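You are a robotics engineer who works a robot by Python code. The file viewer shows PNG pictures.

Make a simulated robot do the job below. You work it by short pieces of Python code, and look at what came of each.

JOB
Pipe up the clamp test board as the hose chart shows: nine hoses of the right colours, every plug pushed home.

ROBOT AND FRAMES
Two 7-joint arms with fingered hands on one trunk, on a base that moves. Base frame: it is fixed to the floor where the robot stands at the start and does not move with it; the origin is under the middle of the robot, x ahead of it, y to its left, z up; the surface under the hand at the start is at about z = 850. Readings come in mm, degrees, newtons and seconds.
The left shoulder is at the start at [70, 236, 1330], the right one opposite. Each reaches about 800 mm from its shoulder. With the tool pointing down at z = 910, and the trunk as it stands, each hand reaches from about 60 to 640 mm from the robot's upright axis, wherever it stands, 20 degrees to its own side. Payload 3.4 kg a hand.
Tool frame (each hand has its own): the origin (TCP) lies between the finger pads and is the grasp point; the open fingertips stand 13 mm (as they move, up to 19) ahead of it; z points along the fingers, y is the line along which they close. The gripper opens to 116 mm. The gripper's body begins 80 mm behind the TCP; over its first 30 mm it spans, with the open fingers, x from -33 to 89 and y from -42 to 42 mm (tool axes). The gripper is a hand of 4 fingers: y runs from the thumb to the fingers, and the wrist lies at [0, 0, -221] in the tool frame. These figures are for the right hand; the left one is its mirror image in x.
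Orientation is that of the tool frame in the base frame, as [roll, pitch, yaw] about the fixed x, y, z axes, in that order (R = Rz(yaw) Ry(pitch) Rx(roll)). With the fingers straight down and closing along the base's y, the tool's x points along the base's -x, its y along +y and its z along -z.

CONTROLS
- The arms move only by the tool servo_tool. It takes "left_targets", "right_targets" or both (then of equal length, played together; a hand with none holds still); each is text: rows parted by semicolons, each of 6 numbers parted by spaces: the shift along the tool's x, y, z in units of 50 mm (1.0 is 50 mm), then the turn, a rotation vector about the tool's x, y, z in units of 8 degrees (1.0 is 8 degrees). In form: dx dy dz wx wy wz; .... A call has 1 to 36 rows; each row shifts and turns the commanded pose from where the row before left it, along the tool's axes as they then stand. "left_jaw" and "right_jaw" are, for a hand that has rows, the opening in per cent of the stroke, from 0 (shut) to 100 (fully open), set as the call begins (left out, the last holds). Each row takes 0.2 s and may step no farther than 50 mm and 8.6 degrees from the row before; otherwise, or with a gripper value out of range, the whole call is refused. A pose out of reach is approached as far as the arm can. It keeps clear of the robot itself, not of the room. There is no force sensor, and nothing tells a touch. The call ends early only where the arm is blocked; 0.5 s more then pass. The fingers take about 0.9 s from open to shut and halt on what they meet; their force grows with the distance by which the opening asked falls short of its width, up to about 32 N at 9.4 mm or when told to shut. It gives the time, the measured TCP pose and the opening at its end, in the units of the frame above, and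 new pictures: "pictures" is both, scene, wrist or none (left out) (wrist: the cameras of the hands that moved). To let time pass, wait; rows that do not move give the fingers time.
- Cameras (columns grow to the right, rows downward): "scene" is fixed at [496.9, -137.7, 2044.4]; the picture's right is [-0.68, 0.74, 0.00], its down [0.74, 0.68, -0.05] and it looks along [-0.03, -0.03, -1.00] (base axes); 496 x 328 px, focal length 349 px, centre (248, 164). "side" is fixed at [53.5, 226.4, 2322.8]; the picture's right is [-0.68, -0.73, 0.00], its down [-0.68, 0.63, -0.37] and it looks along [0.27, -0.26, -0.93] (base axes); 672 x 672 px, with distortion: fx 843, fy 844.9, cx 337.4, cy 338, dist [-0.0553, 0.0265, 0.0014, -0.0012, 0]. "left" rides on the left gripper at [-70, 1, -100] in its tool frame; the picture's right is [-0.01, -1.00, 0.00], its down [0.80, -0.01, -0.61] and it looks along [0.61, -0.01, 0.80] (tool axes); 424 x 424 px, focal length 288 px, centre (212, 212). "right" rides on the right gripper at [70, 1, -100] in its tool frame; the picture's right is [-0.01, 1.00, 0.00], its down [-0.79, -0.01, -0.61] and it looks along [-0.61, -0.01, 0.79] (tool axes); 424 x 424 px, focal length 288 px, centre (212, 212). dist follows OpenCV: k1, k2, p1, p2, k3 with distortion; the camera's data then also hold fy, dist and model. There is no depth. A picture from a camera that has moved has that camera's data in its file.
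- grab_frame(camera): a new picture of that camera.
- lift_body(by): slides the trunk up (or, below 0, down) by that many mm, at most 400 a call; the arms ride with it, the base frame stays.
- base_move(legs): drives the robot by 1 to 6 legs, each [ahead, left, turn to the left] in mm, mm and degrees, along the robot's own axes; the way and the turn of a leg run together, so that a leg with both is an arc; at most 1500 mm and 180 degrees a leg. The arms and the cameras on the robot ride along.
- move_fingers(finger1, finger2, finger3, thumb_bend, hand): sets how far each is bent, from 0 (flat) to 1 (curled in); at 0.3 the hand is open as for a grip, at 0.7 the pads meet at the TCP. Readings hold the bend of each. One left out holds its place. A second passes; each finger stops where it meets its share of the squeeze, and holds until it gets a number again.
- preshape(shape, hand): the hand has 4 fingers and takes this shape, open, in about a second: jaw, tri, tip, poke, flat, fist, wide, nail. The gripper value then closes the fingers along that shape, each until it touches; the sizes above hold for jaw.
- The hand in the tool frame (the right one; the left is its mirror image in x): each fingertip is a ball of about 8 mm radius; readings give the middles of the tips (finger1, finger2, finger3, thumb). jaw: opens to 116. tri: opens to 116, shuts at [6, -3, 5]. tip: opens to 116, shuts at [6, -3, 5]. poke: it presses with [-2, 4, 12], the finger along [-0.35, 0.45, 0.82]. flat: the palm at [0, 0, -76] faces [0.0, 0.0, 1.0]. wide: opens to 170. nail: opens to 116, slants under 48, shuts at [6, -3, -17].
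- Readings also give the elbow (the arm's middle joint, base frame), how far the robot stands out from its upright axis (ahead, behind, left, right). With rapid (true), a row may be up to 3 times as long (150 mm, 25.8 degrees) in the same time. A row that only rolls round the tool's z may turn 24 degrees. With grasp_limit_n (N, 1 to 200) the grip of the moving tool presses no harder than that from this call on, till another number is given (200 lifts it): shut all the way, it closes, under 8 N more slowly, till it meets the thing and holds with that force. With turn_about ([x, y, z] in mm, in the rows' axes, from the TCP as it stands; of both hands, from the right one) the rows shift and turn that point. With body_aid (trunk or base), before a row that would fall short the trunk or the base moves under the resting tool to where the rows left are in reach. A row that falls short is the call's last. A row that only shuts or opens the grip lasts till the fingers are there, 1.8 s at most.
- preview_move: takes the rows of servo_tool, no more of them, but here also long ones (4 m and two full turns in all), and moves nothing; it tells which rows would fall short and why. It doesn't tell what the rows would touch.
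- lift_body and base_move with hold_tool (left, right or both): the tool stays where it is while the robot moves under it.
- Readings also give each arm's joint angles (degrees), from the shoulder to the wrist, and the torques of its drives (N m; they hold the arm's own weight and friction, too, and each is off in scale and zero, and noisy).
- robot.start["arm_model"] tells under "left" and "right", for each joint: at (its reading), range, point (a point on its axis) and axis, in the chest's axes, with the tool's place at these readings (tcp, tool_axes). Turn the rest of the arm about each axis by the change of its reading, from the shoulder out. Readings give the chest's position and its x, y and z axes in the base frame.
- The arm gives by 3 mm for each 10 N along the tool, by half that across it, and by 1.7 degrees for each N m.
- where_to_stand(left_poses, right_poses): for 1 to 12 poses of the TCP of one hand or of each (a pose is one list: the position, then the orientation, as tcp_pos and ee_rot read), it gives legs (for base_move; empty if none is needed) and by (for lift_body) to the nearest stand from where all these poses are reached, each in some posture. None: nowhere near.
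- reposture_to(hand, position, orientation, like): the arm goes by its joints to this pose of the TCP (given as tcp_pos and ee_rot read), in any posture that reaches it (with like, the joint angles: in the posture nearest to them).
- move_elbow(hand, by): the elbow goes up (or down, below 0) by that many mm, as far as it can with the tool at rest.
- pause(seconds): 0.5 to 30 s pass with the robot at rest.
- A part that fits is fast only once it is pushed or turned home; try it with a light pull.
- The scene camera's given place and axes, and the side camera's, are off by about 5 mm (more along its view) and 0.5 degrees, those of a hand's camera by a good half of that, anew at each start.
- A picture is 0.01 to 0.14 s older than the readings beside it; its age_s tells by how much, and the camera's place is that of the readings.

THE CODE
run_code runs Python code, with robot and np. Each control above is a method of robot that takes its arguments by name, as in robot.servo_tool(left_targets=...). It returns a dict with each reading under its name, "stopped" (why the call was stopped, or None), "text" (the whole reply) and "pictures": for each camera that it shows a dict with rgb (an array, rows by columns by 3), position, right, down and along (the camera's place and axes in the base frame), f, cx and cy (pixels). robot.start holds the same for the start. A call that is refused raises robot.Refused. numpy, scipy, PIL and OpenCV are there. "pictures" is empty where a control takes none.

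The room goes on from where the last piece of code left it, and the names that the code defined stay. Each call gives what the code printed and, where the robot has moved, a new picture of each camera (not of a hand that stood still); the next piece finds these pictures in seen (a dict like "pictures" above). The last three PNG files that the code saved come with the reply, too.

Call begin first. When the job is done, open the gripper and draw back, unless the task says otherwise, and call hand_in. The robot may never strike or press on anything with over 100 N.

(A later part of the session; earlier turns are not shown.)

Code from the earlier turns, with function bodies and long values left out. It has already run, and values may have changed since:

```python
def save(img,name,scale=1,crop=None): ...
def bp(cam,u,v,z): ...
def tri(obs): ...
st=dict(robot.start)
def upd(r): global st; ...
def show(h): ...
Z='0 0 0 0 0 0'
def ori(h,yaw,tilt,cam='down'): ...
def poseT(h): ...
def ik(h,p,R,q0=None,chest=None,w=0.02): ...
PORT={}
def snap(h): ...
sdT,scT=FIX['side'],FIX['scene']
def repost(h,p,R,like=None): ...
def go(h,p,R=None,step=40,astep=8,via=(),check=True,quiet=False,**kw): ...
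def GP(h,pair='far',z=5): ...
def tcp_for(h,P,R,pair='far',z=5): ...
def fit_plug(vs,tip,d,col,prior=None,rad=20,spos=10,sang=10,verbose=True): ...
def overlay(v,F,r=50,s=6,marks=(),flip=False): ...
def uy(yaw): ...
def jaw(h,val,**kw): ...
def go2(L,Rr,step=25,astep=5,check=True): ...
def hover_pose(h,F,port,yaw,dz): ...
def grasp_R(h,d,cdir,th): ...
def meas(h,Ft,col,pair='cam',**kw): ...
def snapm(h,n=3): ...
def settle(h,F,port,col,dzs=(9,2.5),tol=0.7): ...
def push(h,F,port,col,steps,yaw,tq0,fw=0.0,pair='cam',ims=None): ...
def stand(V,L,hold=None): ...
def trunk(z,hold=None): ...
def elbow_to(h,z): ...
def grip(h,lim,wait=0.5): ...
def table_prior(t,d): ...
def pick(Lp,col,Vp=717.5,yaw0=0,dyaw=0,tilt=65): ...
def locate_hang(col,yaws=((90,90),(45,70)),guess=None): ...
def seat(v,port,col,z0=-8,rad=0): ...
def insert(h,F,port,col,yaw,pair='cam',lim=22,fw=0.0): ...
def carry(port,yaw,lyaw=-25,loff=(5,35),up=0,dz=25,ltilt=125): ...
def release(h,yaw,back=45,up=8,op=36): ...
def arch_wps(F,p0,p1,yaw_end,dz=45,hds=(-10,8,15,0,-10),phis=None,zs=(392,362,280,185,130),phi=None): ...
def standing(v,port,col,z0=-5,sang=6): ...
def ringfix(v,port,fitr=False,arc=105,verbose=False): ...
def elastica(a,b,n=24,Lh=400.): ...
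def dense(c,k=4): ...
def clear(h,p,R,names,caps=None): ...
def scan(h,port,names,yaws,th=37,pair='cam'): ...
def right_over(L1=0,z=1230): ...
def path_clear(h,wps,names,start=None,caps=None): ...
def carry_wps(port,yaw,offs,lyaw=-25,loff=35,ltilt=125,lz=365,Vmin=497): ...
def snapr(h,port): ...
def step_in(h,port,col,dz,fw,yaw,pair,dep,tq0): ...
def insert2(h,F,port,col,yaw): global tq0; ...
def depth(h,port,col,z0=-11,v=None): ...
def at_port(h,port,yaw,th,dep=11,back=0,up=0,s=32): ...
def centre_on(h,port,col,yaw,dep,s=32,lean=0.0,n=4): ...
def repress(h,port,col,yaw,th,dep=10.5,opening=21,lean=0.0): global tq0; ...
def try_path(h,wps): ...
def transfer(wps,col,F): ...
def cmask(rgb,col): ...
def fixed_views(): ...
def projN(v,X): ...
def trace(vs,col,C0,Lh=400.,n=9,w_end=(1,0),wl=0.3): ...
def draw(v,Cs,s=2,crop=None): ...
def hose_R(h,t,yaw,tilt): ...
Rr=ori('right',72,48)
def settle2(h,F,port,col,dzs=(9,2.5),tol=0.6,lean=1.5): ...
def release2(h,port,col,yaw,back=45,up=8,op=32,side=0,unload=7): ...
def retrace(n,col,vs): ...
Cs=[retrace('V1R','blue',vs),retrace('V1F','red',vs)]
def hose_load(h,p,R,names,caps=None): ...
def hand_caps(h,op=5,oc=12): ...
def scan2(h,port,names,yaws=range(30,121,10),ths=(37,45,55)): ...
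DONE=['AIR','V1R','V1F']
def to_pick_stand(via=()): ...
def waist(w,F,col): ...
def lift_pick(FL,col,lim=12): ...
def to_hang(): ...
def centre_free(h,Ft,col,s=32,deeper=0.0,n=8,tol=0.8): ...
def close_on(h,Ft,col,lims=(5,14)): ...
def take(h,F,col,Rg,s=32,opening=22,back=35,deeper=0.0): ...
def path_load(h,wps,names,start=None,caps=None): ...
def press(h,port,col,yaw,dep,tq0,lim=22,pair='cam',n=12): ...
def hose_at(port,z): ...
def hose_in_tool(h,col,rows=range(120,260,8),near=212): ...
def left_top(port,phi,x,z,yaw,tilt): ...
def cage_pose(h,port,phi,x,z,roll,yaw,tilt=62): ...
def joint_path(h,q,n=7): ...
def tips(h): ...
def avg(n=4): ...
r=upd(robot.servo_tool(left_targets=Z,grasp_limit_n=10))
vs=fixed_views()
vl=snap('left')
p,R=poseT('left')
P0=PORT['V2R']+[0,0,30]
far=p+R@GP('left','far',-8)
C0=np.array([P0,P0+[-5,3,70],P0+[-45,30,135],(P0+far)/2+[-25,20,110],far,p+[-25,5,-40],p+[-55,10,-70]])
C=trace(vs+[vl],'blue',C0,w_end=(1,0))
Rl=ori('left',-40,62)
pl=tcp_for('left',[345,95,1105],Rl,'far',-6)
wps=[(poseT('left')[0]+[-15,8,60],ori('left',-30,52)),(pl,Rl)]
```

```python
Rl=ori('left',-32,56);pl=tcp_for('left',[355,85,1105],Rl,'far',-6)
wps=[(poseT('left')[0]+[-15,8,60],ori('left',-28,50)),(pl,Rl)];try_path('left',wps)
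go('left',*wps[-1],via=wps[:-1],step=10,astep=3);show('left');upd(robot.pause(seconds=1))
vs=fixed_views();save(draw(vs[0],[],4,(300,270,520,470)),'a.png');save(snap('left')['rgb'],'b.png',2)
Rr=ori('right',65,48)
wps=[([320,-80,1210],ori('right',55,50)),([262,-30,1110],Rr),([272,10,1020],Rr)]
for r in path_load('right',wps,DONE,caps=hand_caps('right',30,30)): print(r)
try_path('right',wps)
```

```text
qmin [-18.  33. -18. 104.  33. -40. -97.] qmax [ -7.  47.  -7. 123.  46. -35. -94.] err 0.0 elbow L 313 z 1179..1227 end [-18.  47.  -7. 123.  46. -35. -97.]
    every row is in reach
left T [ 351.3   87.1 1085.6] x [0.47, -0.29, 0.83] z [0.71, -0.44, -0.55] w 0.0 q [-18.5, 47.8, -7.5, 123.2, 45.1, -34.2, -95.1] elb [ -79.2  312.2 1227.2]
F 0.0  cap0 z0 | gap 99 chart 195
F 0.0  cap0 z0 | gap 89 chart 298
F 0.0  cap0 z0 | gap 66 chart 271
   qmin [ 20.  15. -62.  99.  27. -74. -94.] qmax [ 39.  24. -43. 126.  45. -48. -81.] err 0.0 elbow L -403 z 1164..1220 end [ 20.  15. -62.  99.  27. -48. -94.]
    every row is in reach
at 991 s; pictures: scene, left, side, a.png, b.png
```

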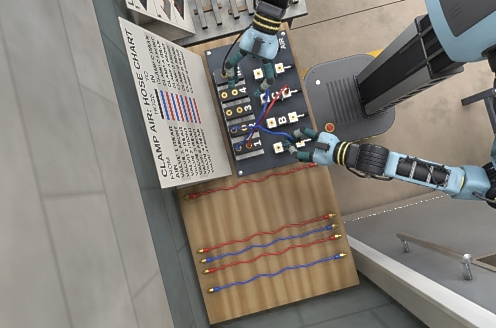

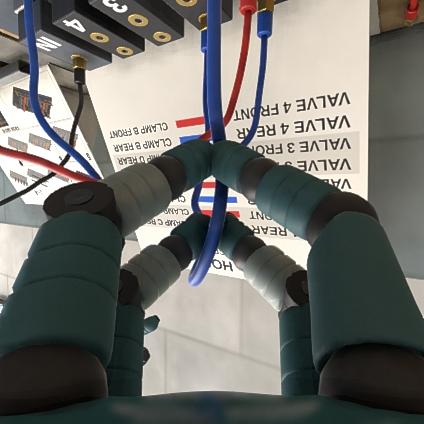

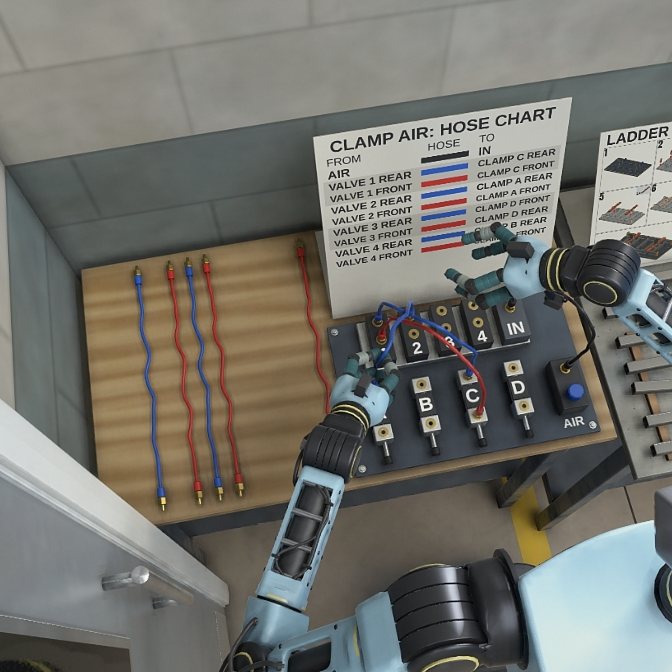

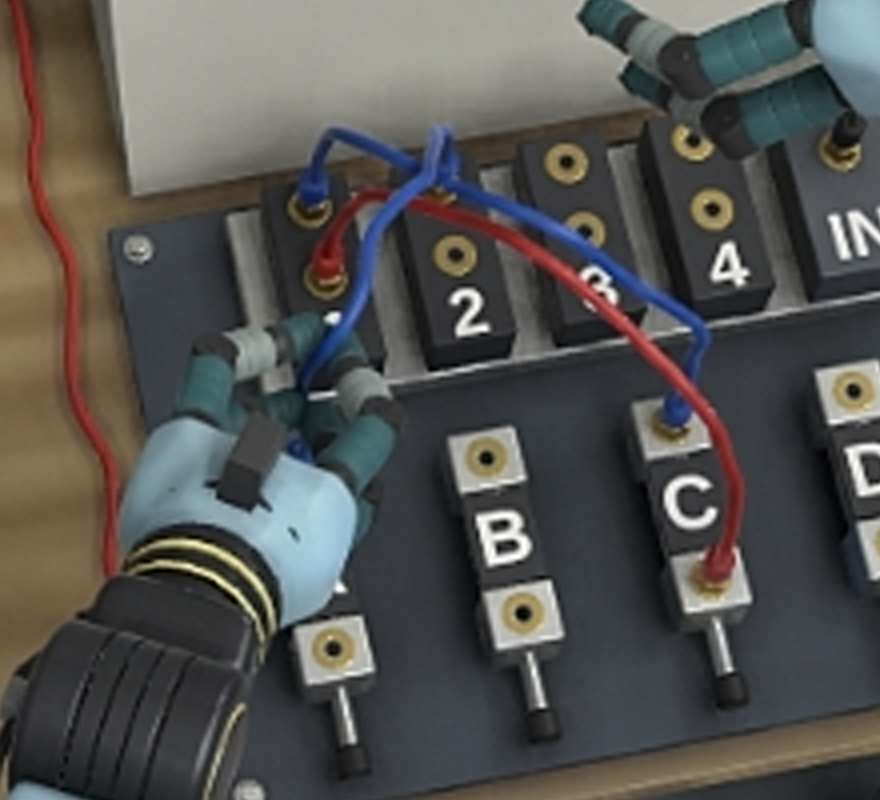

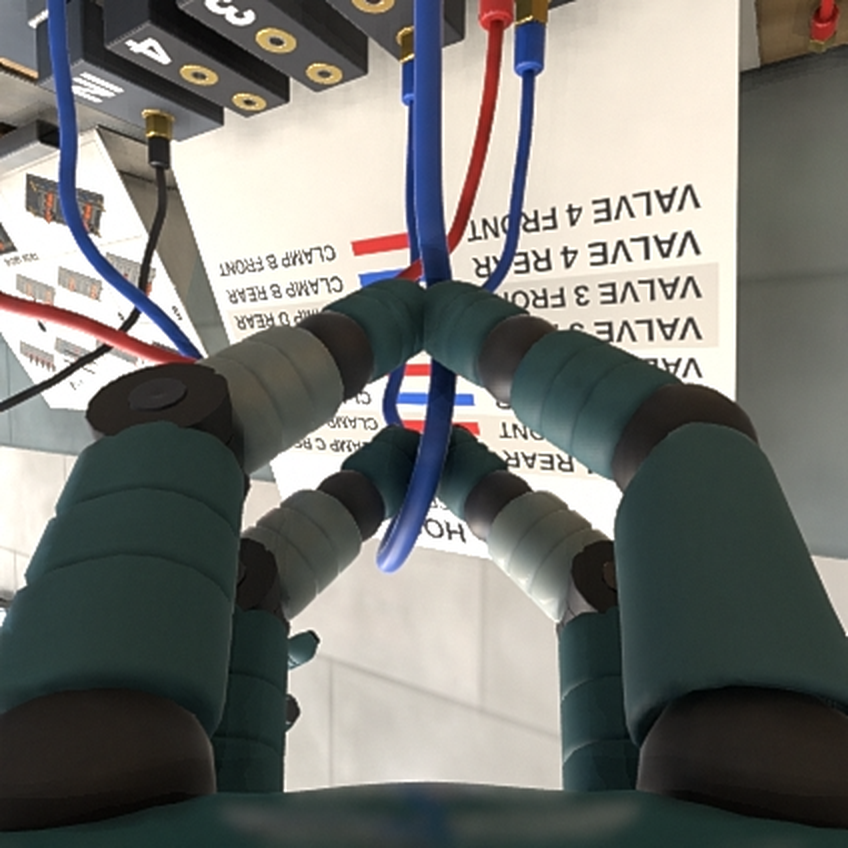

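```python
go('right',*wps[-1],via=wps[:-1],step=22,astep=6,right_jaw=36);show('right');upd(robot.pause(seconds=1))
v1=snap('right');save(v1['rgb'],'a.png',2)
```

```text
right T [ 272.    10.3 1020.5] x [-0.28, -0.61, -0.74] z [0.32, 0.67, -0.67] w 42.4 q [19.6, 14.8, -62.0, 100.0, 26.4, -47.9, -93.1] elb [  50.1 -403.1 1162.7]
at 996 s; pictures: scene, right, side, a.png
```

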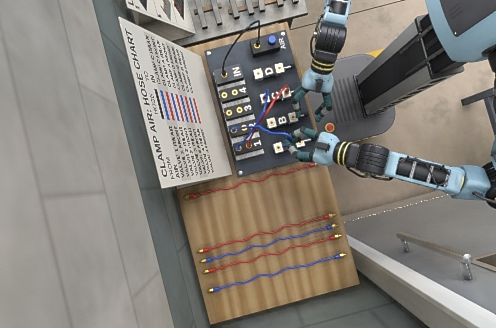

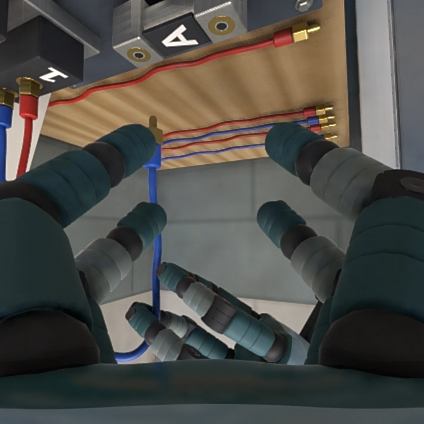

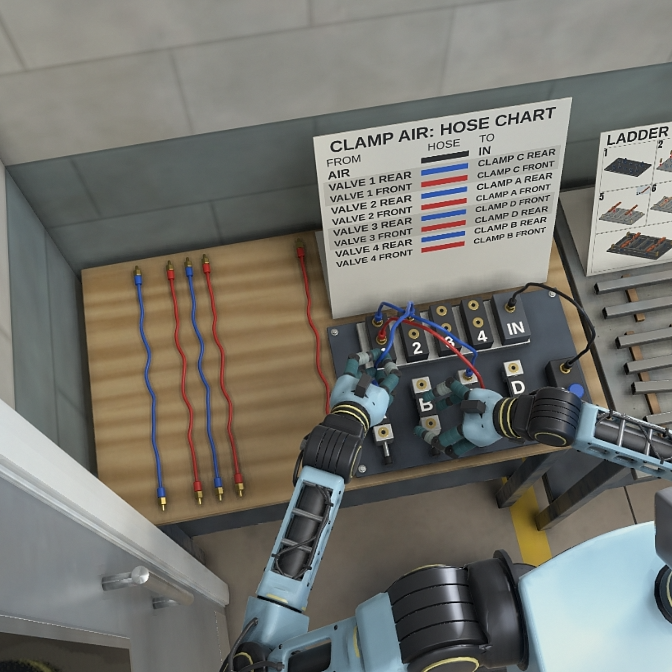

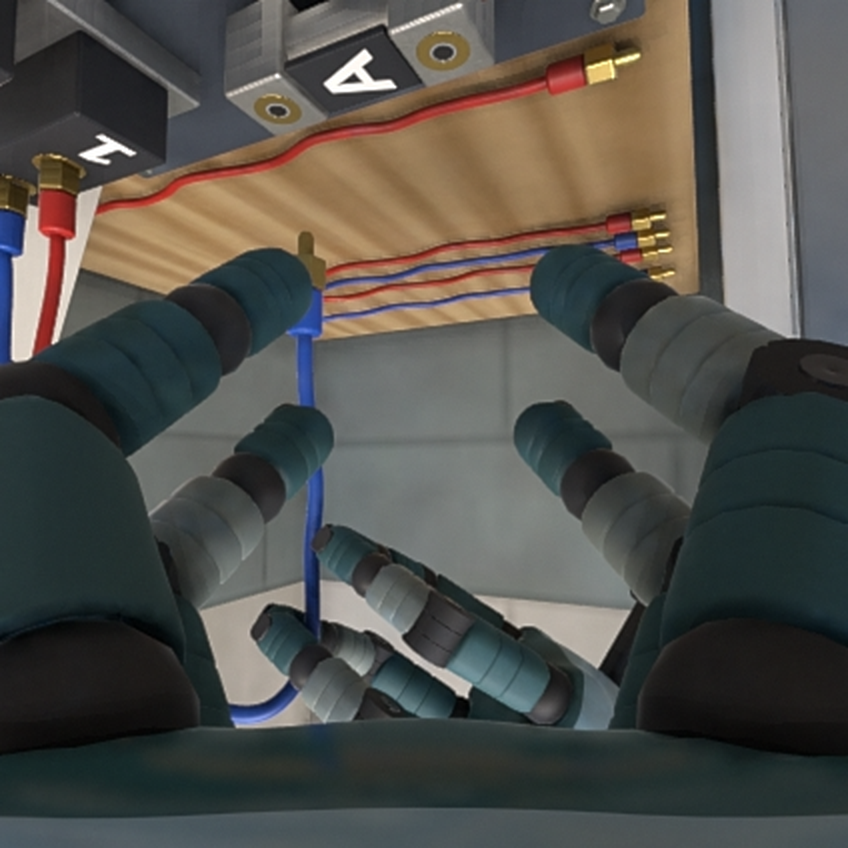

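```python
F=fit_plug([v1],np.array([347,88,952.]),[0,0,-1],'blue',rad=25,spos=10,sang=3);print(F)
Rg=grasp_R('right',np.array([0,0,-1.]),-uy(52),50)
go('right',tcp_for('right',F['tip']+[0,0,32]-60*uy(52),Rg,'cam',4.5),Rg,step=15,astep=5);upd(robot.pause(seconds=1))
v2=snap('right');F=fit_plug([v1,v2],F['tip'],[0,0,-1],'blue',rad=15,spos=10,sang=5);print(F)
save(np.hstack([overlay(v1,F,50,4,flip=True),overlay(v2,F,50,4,flip=True)]),'a.png')
for yaw,th in ((52,45),(52,50),(65,50),(52,55)):
    Rg=grasp_R('right',F['d'],-uy(yaw),th);pg=tcp_for('right',F['tip']-32*F['d'],Rg,'cam',4.5);print(yaw,th,pg,hose_load('right',pg,Rg,DONE));try_path('right',[(pg,Rg)])
```

```text
{'tip': array([359. ,  84.5, 944.6]), 'd': array([-0., -0., -1.]), 'phi': np.float64(0.5611332308714635), 'sc': [0.73]}
{'tip': array([359.6,  85.3, 944.5]), 'd': array([-0., -0., -1.]), 'phi': np.float64(0.6243606849973878), 'sc': [0.76, 1.22]}
52 45 [366.8  94.6 992.7] ((0.0, '', 0, 0), np.float64(69.24881243415761), np.float64(191.3756961257123))
   qmin [ 22. -15. -58.  57.  13. -43. -85.] qmax [ 31.  -2. -58.  76.  16. -41. -84.] err 0.0 elbow L -266 z 1168..1203 end [ 31. -15. -58.  57.  16. -43. -85.]
    every row is in reach
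52 50 [365.9  93.4 993.6] ((0.0, '', 0, 0), np.float64(70.25218018129), np.float64(192.68648125910252))
   qmin [ 21. -12. -58.  60.  12. -40. -85.] qmax [ 29.  -2. -58.  76.  14. -37. -84.] err 0.0 elbow L -278 z 1167..1192 end [ 29. -12. -58.  60.  14. -37. -85.]
    every row is in reach
65 50 [364.2  94.5 993.6] ((0.0, '', 0, 0), np.float64(60.81834874167194), np.float64(187.7434504773646))
   qmin [  24.   -8.  -65.   56.   18.  -39. -107.] qmax [ 37.  -1. -60.  76.  43. -35. -88.] err 0.0 elbow L -292 z 1171..1210 end [  37.   -8.  -65.   56.   43.  -35. -107.]
    every row is in reach
52 55 [365.   92.2 994.4] ((0.0, '', 0, 0), np.float64(71.40390269846684), np.float64(192.69006481445416))
   qmin [ 21. -10. -58.  62.  12. -38. -84.] qmax [ 26.  -1. -58.  76.  13. -31. -84.] err 0.0 elbow L -287 z 1165..1184 end [ 26. -10. -58.  62.  13. -31. -84.]
    every row is in reach
at 999 s; pictures: scene, right, side, a.png
```

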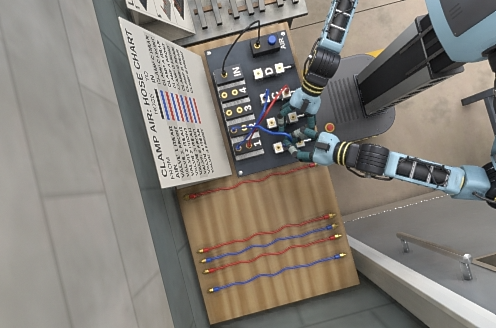

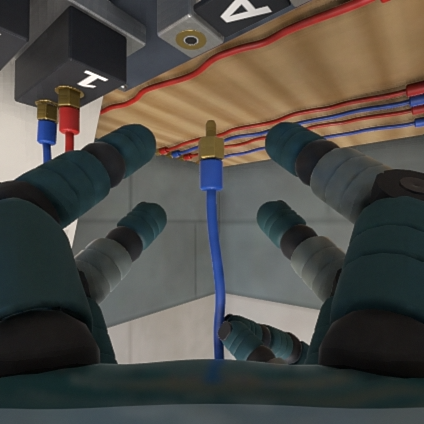

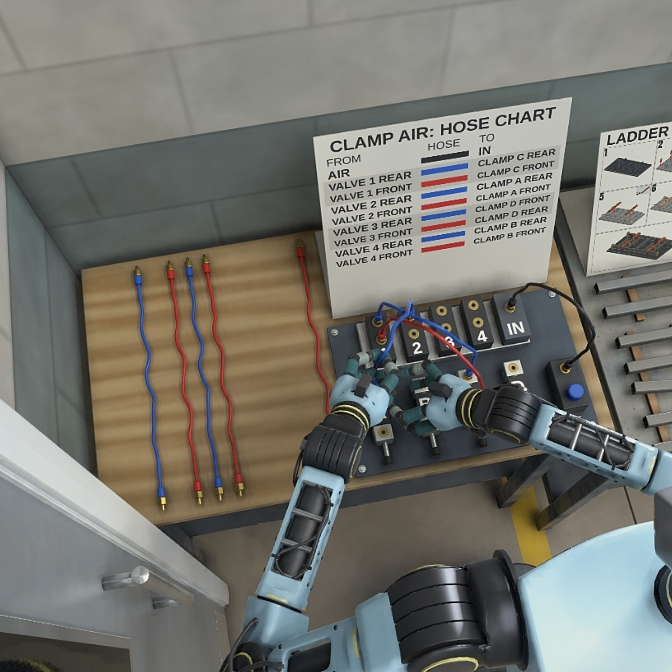

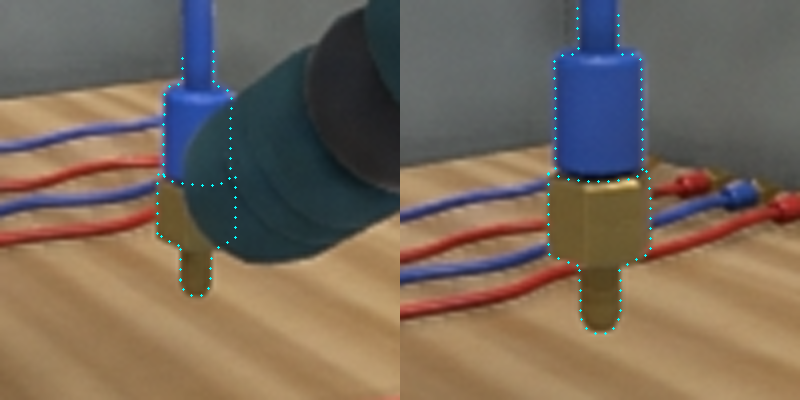

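```python
stand(-85,-95,'both');upd(robot.pause(seconds=3));show('left');show('right')
F=fit_plug([snap('right')],F['tip'],F['d'],'blue',rad=8,spos=4,sang=2);print(F)
FR,ims=take('right',F,'blue',grasp_R('right',F['d'],-uy(52),48),opening=22)
save(np.hstack(ims),'a.png');show('right')
```

```text
stand [ -86.1  -95.4 1415.9]
left T [ 351.5   86.3 1085.9] x [0.47, -0.29, 0.83] z [0.71, -0.44, -0.55] w 0.0 q [-25.7, 42.8, -6.5, 130.0, 36.1, -36.0, -92.6] elb [ -75.3  320.9 1219.1]
right T [326.5  44.6 993. ] x [-0.39, -0.51, -0.77] z [0.47, 0.61, -0.64] w 42.5 q [12.7, 7.8, -58.9, 92.3, 8.2, -42.5, -81.2] elb [  55.7 -348.4 1148.9]
{'tip': array([359.3,  85.5, 944.8]), 'd': array([-0., -0., -1.]), 'phi': np.float64(0.600913035728813), 'sc': [1.24]}
  along 0.1 toward cam -2.9 y 0.2  swing 0.9 [1.15]
  along 0.4 toward cam -2.1 y 1.2  swing 1.2 [1.2]
  along -0.1 toward cam -1.1 y 0.8  swing 0.2 [1.18]
  along -0.2 toward cam -0.9 y 0.8  swing 0.1 [1.19]
  along -0.2 toward cam -0.8 y 0.6  swing 0.4 [1.19]
  along -0.1 toward cam -0.4 y -0.1  swing 0.5 [1.17]
  grip 5 [0.67, 0.71, 0.71, 0.66] [[18.8, 12.4, 5.3], [-18.9, 6.1, 3.4], [-18.9, -6.2, 4.6], [17.8, -12.3, 4.1]]
  in hand: s 32.3  beyond pads -0.1  y -1.7  th 45.3  side lean -1.0  width 8.3 sc [1.22]
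     hex 18
     waist 12.7
  grip 14 [0.68, 0.72, 0.71, 0.66] [[18.8, 10.9, 4.9], [-19.6, 4.4, 3.5], [-18.8, -5.0, 3.1], [18.1, -12.9, 4.5]]
  in hand: s 31.8  beyond pads -0.6  y -2.2  th 44.7  side lean -2.5  width 7.3 sc [1.2]
     hex 19
     waist 11.9
right T [365.7  97.3 994.6] x [-0.42, -0.54, -0.73] z [0.44, 0.57, -0.69] w 7.3 q [22.3, -5.1, -59.3, 74.7, 10.6, -44.2, -81.9] elb [  98.9 -286.1 1171.2]
at 1017 s; pictures: scene, right, side, a.png
```

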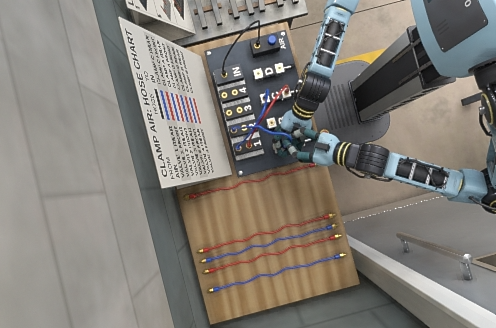

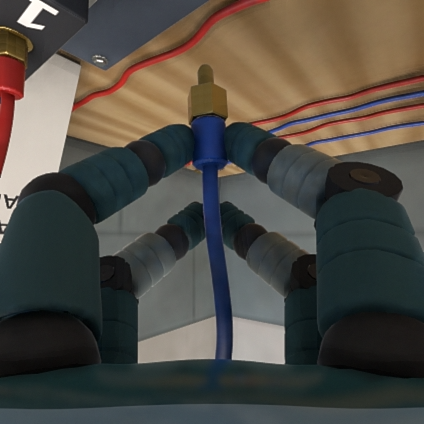

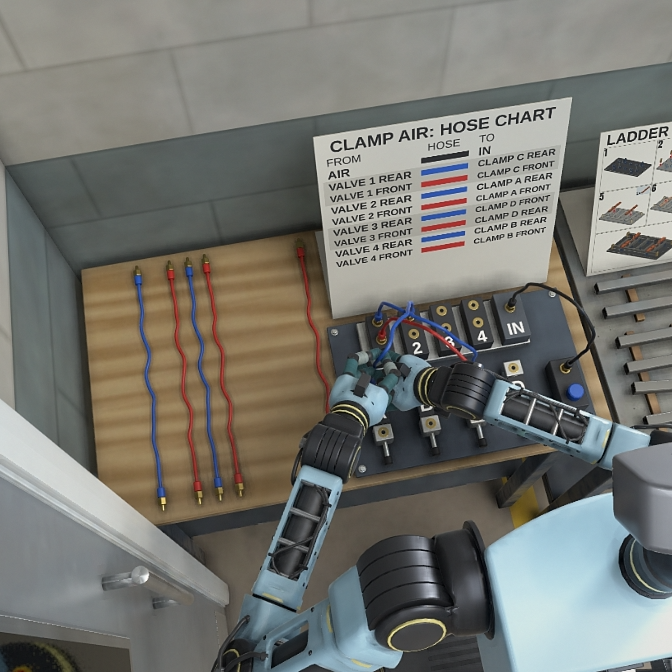

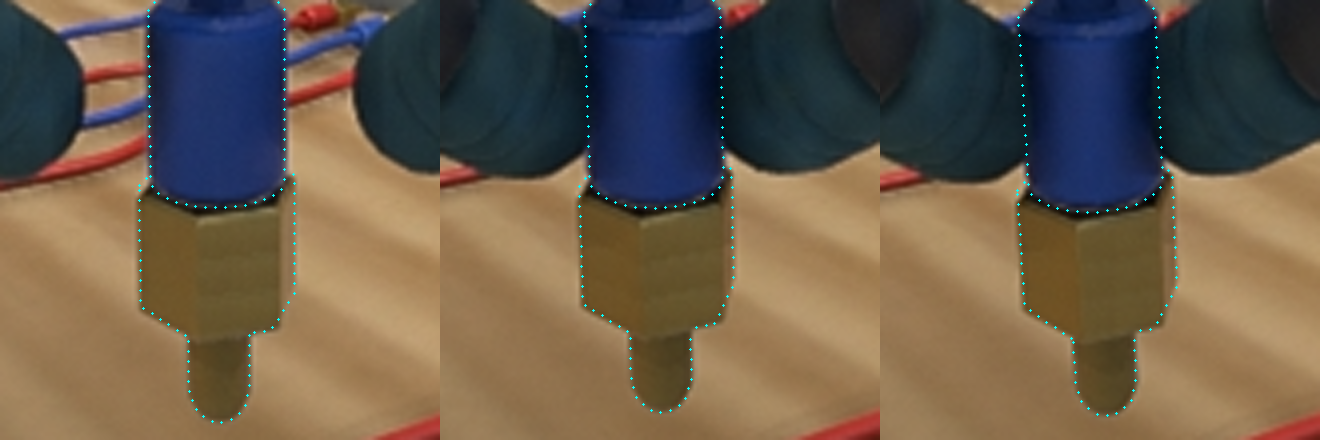

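```python
pR,RR=hover_pose('right',FR,'AR',52,10);pr,_=poseT('right');pl,Rl=poseT('left')
go2([(pl+(pR-pr),None)],[(pR,RR)],step=8,astep=2)
w,FR=meas('right',FR,'blue');print(waist(w,FR,'blue'))
dep,ims=insert2('right',FR,'AR','blue',52)
save(np.hstack(ims),'a.png')
```

```text
in hand: s 32.4  beyond pads 1.3  y -2.1  th 45.8  side lean -2.2  width 7.2 sc [1.13]
     hex 24
12.5
  ring [0.7 1. ] [1.15]  tip-port [-1.3 -1.7  8.4] lean [-2.3 -2.4] tool [42.  -2.1 26.8] th 48.3 w 7.2
  ring [0.7 1. ] [1.17]  tip-port [-0.   0.5 10.2] lean [1.6 2.2] tool [41.  -2.  27.3] th 44.7 w 7.2
  ring [ 0.2 -0.4] [1.15]  tip-port [0.9 1.1 2.7] lean [-0.1 -0.1] tool [40.8 -2.  27.6] th 45.3 w 7.2
  ring [0.5 0.1] [1.15]  tip-port [ 0.2 -0.1  2.5] lean [-0.7 -0.7] tool [41.1 -2.  27.6] th 46.1 w 7.2
  in hand: s 32.2  beyond pads 0.8  y -2.0  th 46.1  side lean -1.9  width 7.2 sc [1.15]
  depth 0.3 F [-1.6 -1.9  2. ] gap 23.5   in hand: s 32.5  beyond pads 1.5  y -2.1  th 45.3  side lean -1.2  width 7.1 sc []
  depth 3.2 F [-0.4  0.   2.3] gap 23.5   in hand: s 32.1  beyond pads 1.0  y -2.4  th 45.8  side lean -1.8  width 7.1 sc []
  depth 4.1 F [-0.5 -1.7  5.3] gap 22.2   in hand: s 31.8  beyond pads 1.6  y -2.6  th 45.0  side lean -2.5  width 7.4 sc []
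  depth 5.9 F [ 0.7 -1.2  6.3] gap 22.2   in hand: s 31.5  beyond pads 1.4  y -2.6  th 45.3  side lean -2.6  width 7.5 sc []
  depth 7.0 F [ 2.1 -0.5  8.8] gap 22.7   in hand: s 30.7  beyond pads 1.0  y -2.5  th 45.4  side lean -2.3  width 7.5 sc []
  depth 7.6 F [7.2 3.4 7.8] gap 22.7   in hand: s 30.6  beyond pads 1.5  y -2.4  th 45.0  side lean -2.2  width 7.5 sc []
  depth 7.8 F [ 7.7  3.6 10.2] gap 21.8   in hand: s 30.9  beyond pads 1.4  y -2.5  th 44.9  side lean -2.1  width 7.6 sc []
  depth 12.1 F [9.6 5.6 7.2] gap 22.2   in hand: s 31.6  beyond pads 0.6  y -2.5  th 45.6  side lean -2.0  width 7.6 sc []
  depth 12.1 F [ 8.5  2.4 13.1] gap 22.2   in hand: s 30.6  beyond pads 0.1  y -2.4  th 46.1  side lean -2.3  width 7.7 sc []
  depth 11.8 F [12.5  5.8 13. ] gap 21.9   in hand: s 28.9  beyond pads 0.3  y -2.5  th 45.8  side lean -2.3  width 7.7 sc []
at 1035 s; pictures: scene, right, left, side, a.png
```

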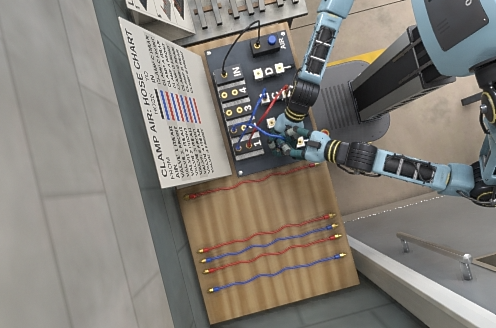

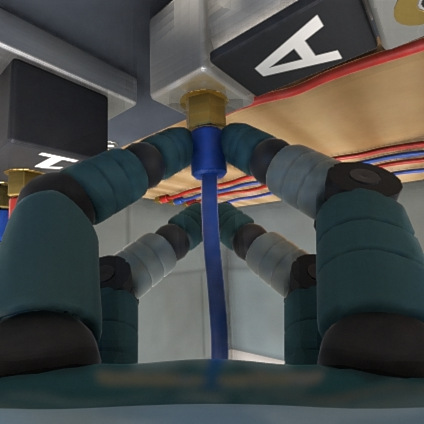

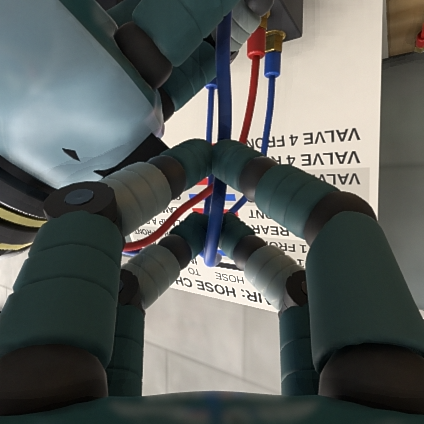

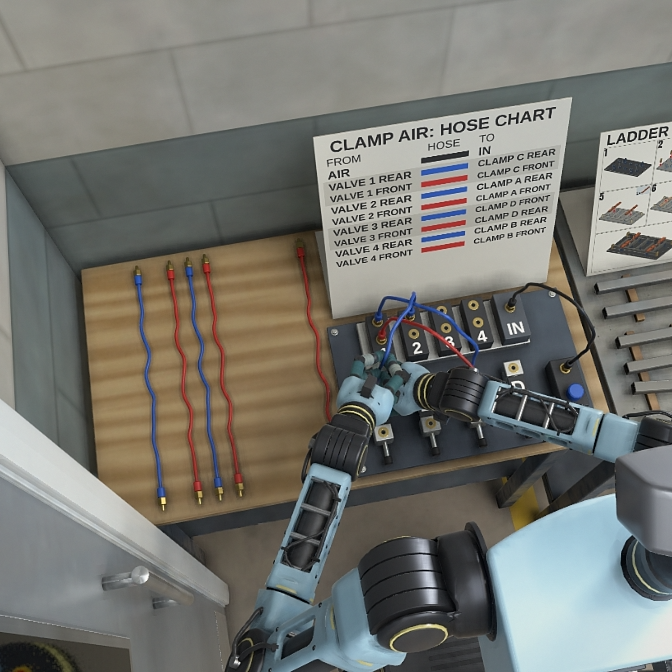

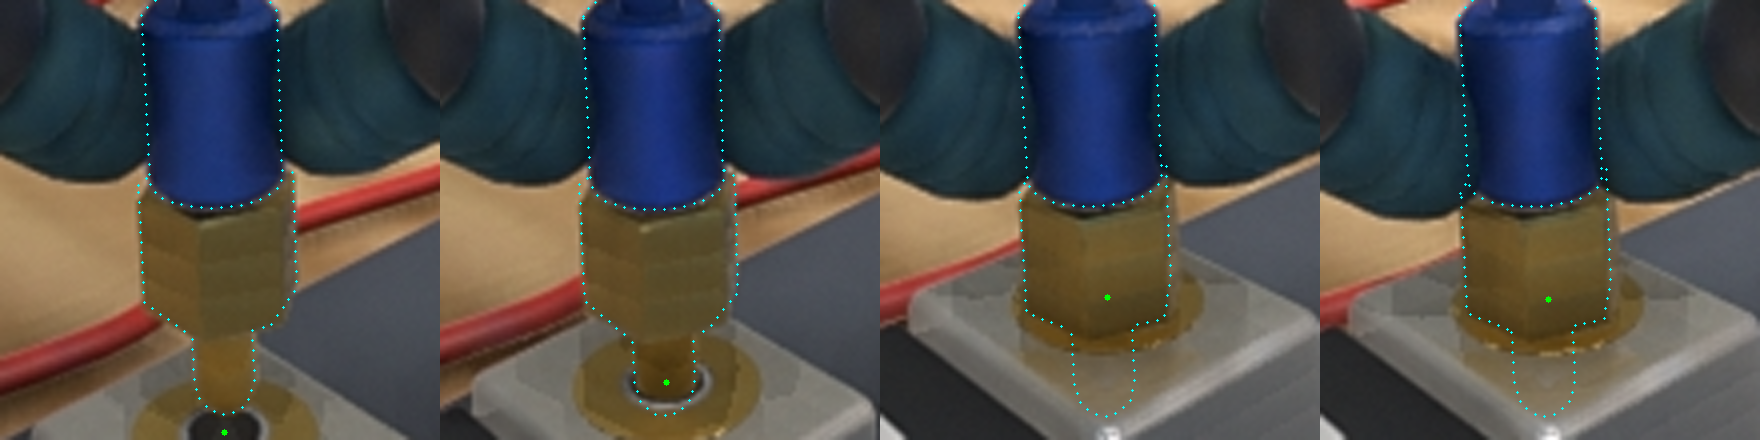

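```python
im=release2('right','AR','blue',52,back=60,up=15,unload=8,op=26)
p,R=poseT('right');go('right',p+[-30,-30,40],None,step=15)
jaw('left',42,grasp_limit_n=200);v=snap('left');save(v['rgb'],'b.png',1.5)
d,w,Fs=depth('right','AR','blue');print(d);save(np.hstack([im,overlay(w,Fs,44,5,flip=True)]),'a.png');show('right');show('left')
```

```text
released, depth 11.8
  jaw 42 48.6 [0.53, 0.53, 0.53, 0.53] [[-19.2, 32.0, 5.2], [19.1, 31.8, 5.3], [19.0, -31.9, 4.1], [-19.7, -33.7, 5.0]]
12.166230178537035
right T [305.6   9.4 981.9] x [-0.46, -0.54, -0.7] z [0.42, 0.57, -0.71] w 29.1 q [16.7, 16.3, -65.0, 98.7, 12.0, -47.1, -72.9] elb [  71.  -385.4 1160.7]
left T [ 361.9   75.5 1044.3] x [0.47, -0.29, 0.83] z [0.71, -0.44, -0.55] w 48.6 q [-21.1, 39.6, -13.2, 121.6, 33.8, -31.5, -94.9] elb [ -65.5  309.6 1203.5]
at 1042 s; pictures: scene, right, left, side, b.png, a.png
```

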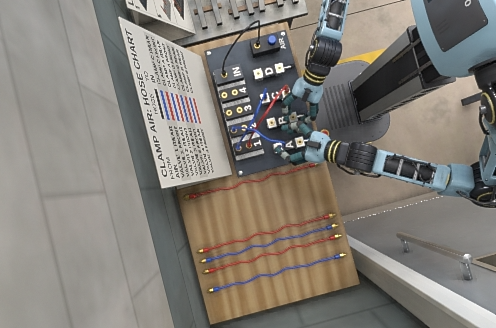

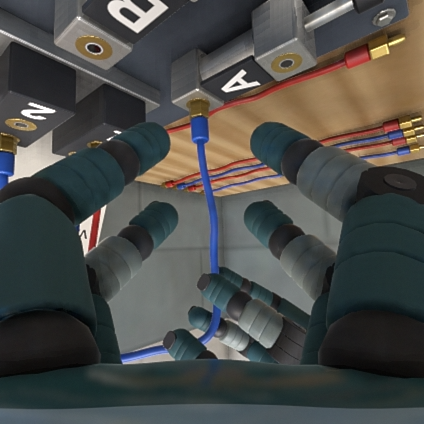

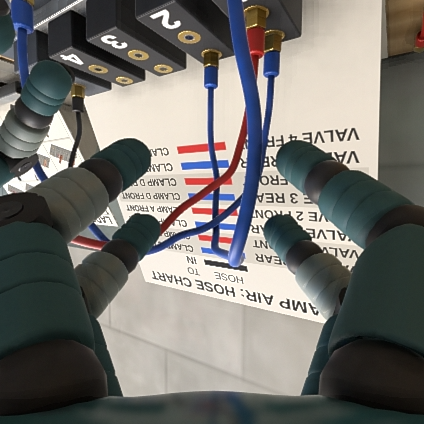

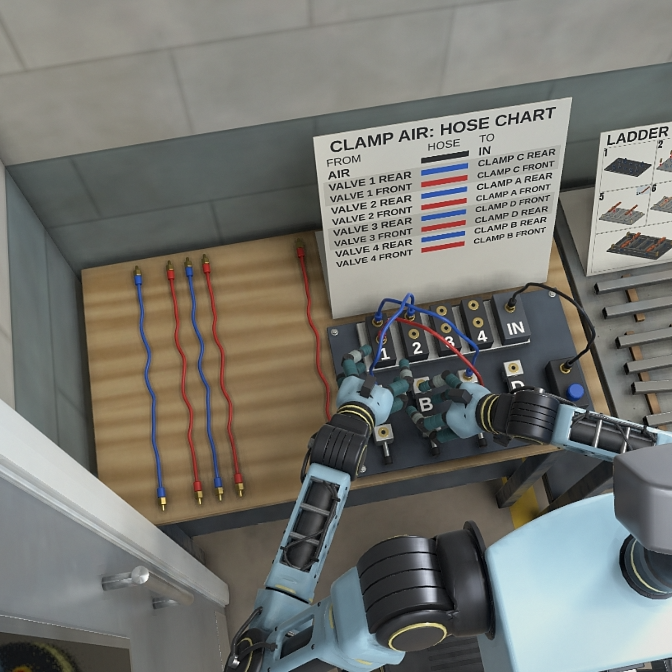

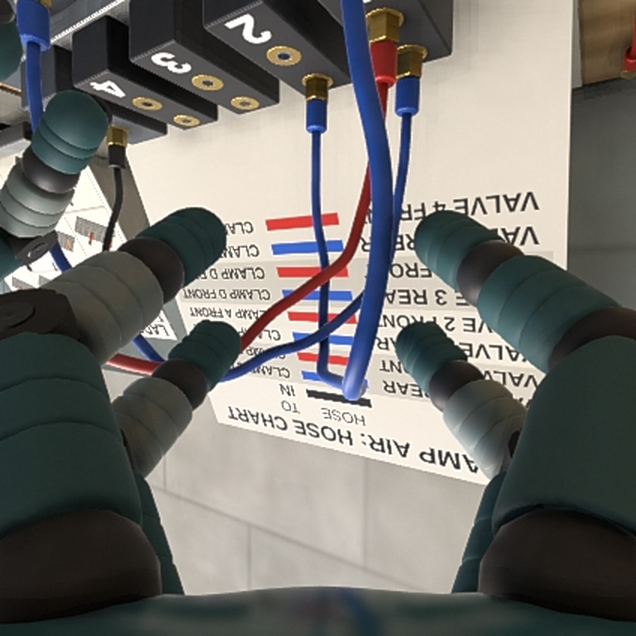

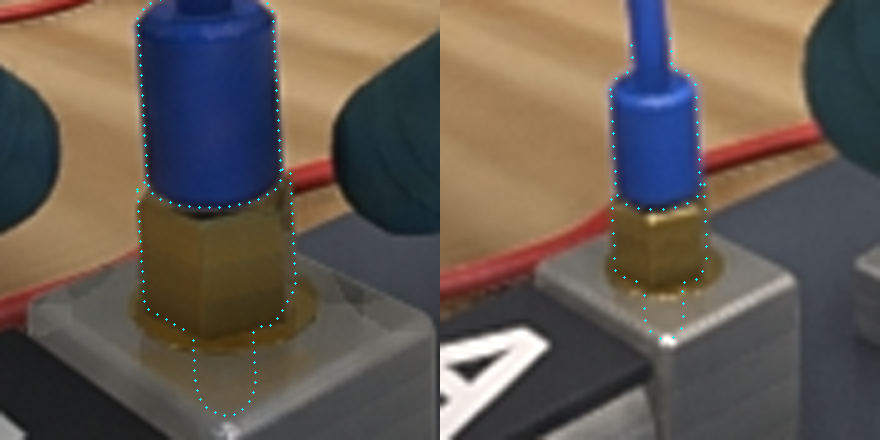

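```python
p,R=poseT('left');go('left',p-70*uy(-32)+12*uy(58)+[0,0,10],None,via=[(p-8*uy(-32)+12*uy(58),None)],step=12)
go('left',[330,170,1090],ori('left',-15,55),step=20);show('left')
go('right',[290,-40,1190],ori('right',52,45),step=25)
DONE=['AIR','V1R','V1F','V2R']
vs=fixed_views()+[snap('left'),snap('right')]
Cs=[retrace('V1R','blue',vs),retrace('V1F','red',vs),retrace('V2R','blue',vs)]
for c in Cs: print(c[::5].round().tolist())
save(draw(vs[0],Cs,4,(330,260,580,460)),'a.png');save(draw(vs[3],Cs,2),'b.png')
```

```text
Traceback (most recent call last):
  File "code167", line 1, in <module>
    p,R=poseT('left');go('left',p-70*uy(-32)+12*uy(58)+[0,0,10],None,via=[(p-8*uy(-32)+12*uy(58),None)],step=12)
                      ~~^^^^^^^^^^^^^^^^^^^^^^^^^^^^^^^^^^^^^^^^^^^^^^^^^^^^^^^^^^^^^^^^^^^^^^^^^^^^^^^^^^^^^^^^
  File "code20", line 7, in go
    if worst>350: raise RuntimeError('elbow near door %.0f'%worst)
                  ^^^^^^^^^^^^^^^^^^^^^^^^^^^^^^^^^^^^^^^^^^^^^^^^
RuntimeError: elbow near door 352
at 1042 s; pictures: none, as the robot has not moved
```

```python
print([bp(scT,*px,0).round() for px in ((345,213),(420,198),(494,182))])
print(tri([(scT,404,237),(sdT,140,576)]))
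```

```text
[array([ -6., 481.,   0.]), array([-451.,  504.,    0.]), array([-894.,  519.,    0.])]
(array([ 100.5,  457. , 1032.8]), [32.6, 32.6])
at 1042 s; pictures: none, as the robot has not moved
```

```python
elbow_to('left',1150);show('left')
p,R=poseT('left');wps=[(p-8*uy(-32)+12*uy(58),None),(p-70*uy(-32)+12*uy(58)+[0,0,10],None),([330,170,1090],ori('left',-10,55))];try_path('left',wps)
```

```text
left T [ 361.8   75.2 1044.4] x [0.47, -0.29, 0.83] z [0.71, -0.44, -0.55] w 48.8 q [-23.7, 2.8, 5.4, 121.5, 41.2, -53.0, -135.0] elb [-100.1  155.6 1153.5]
   qmin [ -35.   -6.    7.  120.   29.  -55. -140.] qmax [ -23.    7.   16.  137.   54.  -53. -121.] err 0.0 elbow L 181 z 1154..1178 end [ -32.   -6.   16.  137.   29.  -55. -121.]
    every row is in reach
at 1044 s; pictures: scene, side
```

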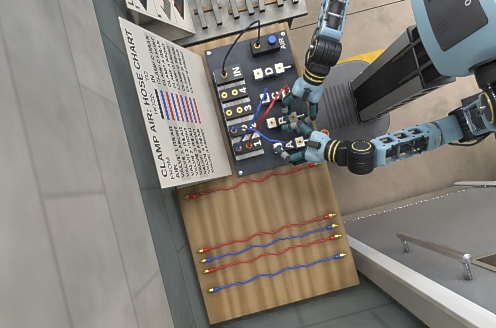

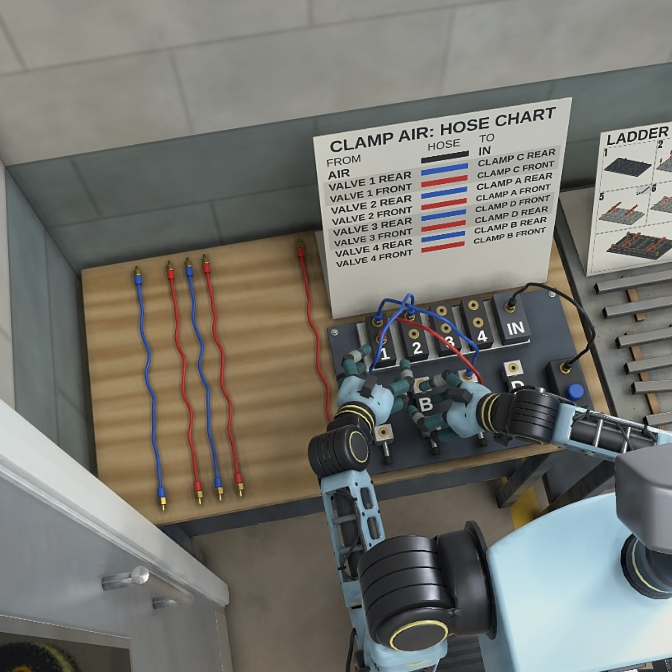

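```python
go('left',*wps[-1],via=wps[:-1],step=14);show('left')
go('right',[290,-40,1190],ori('right',52,45),step=25)
DONE=['AIR','V1R','V1F','V2R']
vs=fixed_views()+[snap('left'),snap('right')]
Cs=[retrace('V1R','blue',vs),retrace('V1F','red',vs),retrace('V2R','blue',vs)]
for c in Cs: print(c[::5].round().tolist())
save(draw(vs[0],Cs,4,(330,260,580,460)),'a.png')
wps=[([480,-80,1190],ori('right',75,42)),at_port('right','V2R',78,40,back=30,up=90),at_port('right','V2R',78,40,back=28,up=10)]
for r in path_load('right',wps,DONE,caps=hand_caps('right',17,17)): print(r)
try_path('right',wps)
```

```text
left T [ 330.9  171.1 1089.6] x [0.57, -0.1, 0.82] z [0.81, -0.14, -0.57] w 48.8 q [-32.3, -6.2, 16.4, 136.9, 29.7, -55.0, -121.1] elb [-139.2  115.3 1169.5]
[[496.0, 50.0, 941.0], [494.0, 48.0, 990.0], [479.0, 38.0, 1036.0], [451.0, 12.0, 1064.0], [424.0, -17.0, 1084.0], [396.0, -55.0, 1065.0], [378.0, -85.0, 1023.0], [376.0, -94.0, 975.0], [372.0, -91.0, 925.0]]
[[461.0, 50.0, 941.0], [459.0, 45.0, 994.0], [438.0, 23.0, 1039.0], [410.0, -1.0, 1068.0], [379.0, -26.0, 1084.0], [348.0, -54.0, 1064.0], [337.0, -75.0, 1022.0], [310.0, -92.0, 978.0], [299.0, -92.0, 925.0]]
[[497.0, -9.0, 941.0], [493.0, -8.0, 987.0], [489.0, 4.0, 1030.0], [453.0, 9.0, 1065.0], [423.0, 51.0, 1079.0], [379.0, 77.0, 1072.0], [365.0, 85.0, 1033.0], [362.0, 82.0, 979.0], [369.0, 79.0, 925.0]]
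F 0.0  cap0 z0 | gap 85 chart 142
F 0.0 V2R cap6 z1043 | gap -0 chart 72
F 0.1 V2R cap6 z987 | gap -0 chart 43
   qmin [  28.  -12.  -52.   15.   30.  -82. -167.] qmax [ 54.  23. -42. 131.  73. -51. -74.] err 29.0 elbow L -259 z 1194..1279 end [  46.   -6.  -47.   31.   69.  -51. -159.]
    right hand would fall short: row 13 (row 13: joint 7 at its end (1 is at the shoulder); short by 14.0 mm and 0.0 degrees; the last pose is in reach with the trunk moved by -150.0 mm; with body_aid the
at 1049 s; pictures: scene, right, left, side, a.png
```

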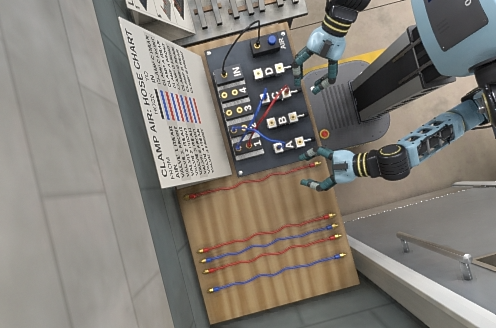

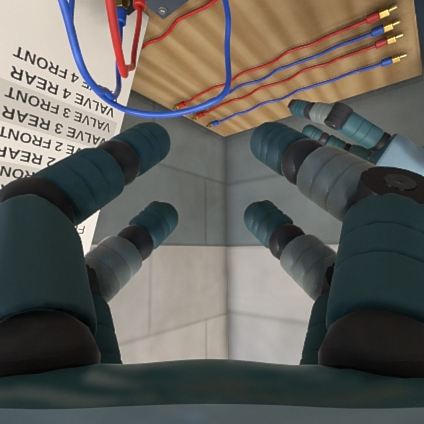

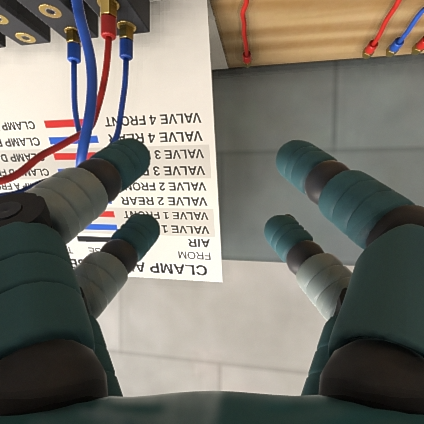

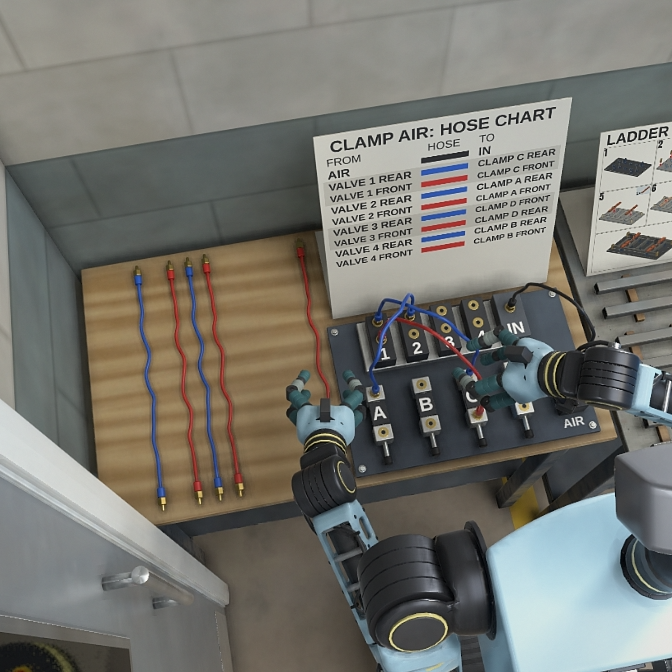

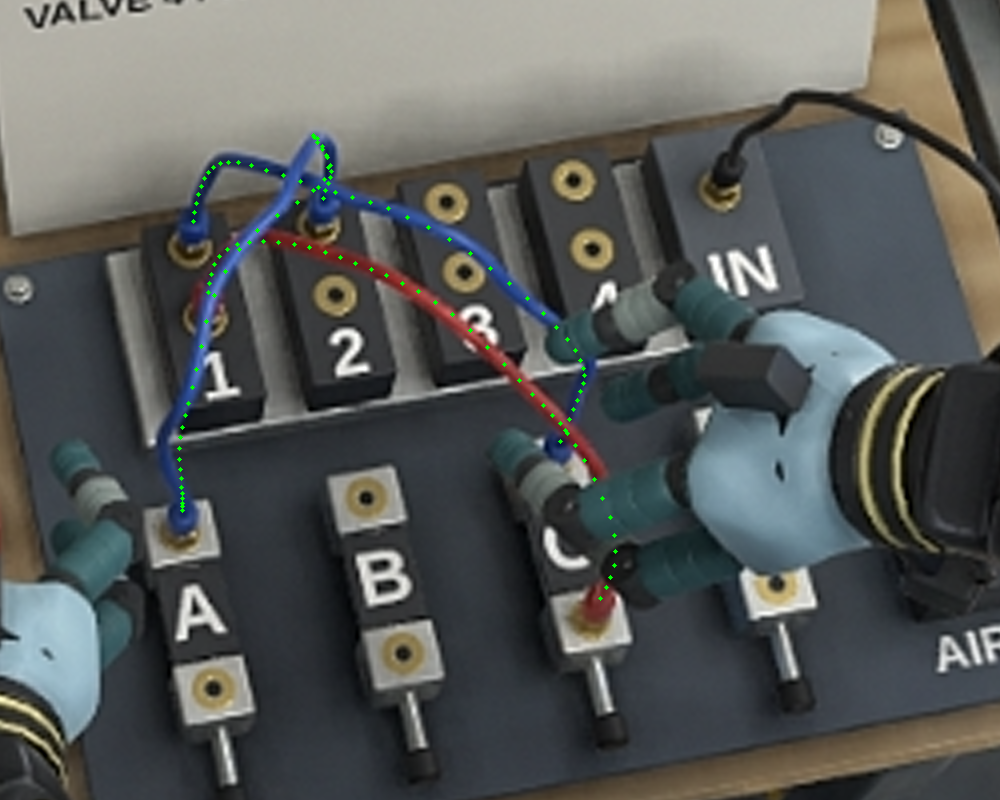

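```python
go('right',[450,-90,1195],ori('right',65,42),step=25)
def left_turn(via=()):
    wps=list(via)+[([480,185,1165],ori('left',0,55))];print(path_load('left',wps,DONE,caps=hand_caps('left',34,34)))
    go('left',*wps[-1],via=wps[:-1],step=25)
    q,e,el=ik('left',[480,185,1165],ori('left',0,70,'up'),q0=[0,15,0,115,15,-40,90]);assert e<1
    repost('left',[480,185,1165],ori('left',0,70,'up'),q)
left_turn()
stand(10,-45,'right');show('left');show('right')
wps=[([490,-80,1190],ori('right',75,42)),at_port('right','V2R',78,40,back=38,up=90),at_port('right','V2R',78,40,back=30,up=10)]
for r in path_load('right',wps,DONE,caps=hand_caps('right',17,17)): print(r)
go('right',*wps[-1],via=wps[:-1],step=18);show('right')
d,w,Fs=depth('right','V2R','blue');print(d);ims=[overlay(w,Fs,44,6,flip=True)]
d,w,Fs=depth('right','V1F','red');print(d);ims.append(overlay(w,Fs,44,6,flip=True));save(np.hstack(ims),'a.png')
```

```text
['F 0.0  cap0 z0 | gap 57 chart 150']
left T [ 479.5  183.1 1164.6] x [-0.34, 0.0, -0.94] z [0.94, 0.0, -0.34] w 48.8 q [-6.8, 8.6, 4.8, 120.4, 9.1, -43.7, 90.7] elb [ -19.1  183.1 1143.5]
stand [  10.4  -48.3 1414.9]
left T [ 576.7  231.2 1166. ] x [-0.34, 0.0, -0.94] z [0.94, -0.0, -0.34] w 48.8 q [-6.7, 8.6, 4.9, 120.3, 9.2, -43.8, 90.6] elb [  76.7  230.4 1145. ]
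right T [ 453.2  -93.2 1195.7] x [-0.32, -0.67, -0.67] z [0.29, 0.61, -0.74] w 29.2 q [29.4, 36.7, -34.5, 124.7, 61.1, -77.4, -99.0] elb [ 207.  -437.4 1226.5]
F 0.0  cap0 z0 | gap 99 chart 133
F 0.0  cap0 z0 | gap 7 chart 73
F 0.1 V2R cap6 z987 | gap 1 chart 43
right T [493.1 -25.8 955.1] x [-0.16, -0.75, -0.64] z [0.13, 0.63, -0.77] w 29.2 q [28.9, 16.6, -50.8, 73.9, 62.4, -53.6, -140.5] elb [ 221.4 -342.9 1190.1]
10.590643872325359
  (no ring)
12.114698618841317
at 1063 s; pictures: scene, right, left, side, a.png
```

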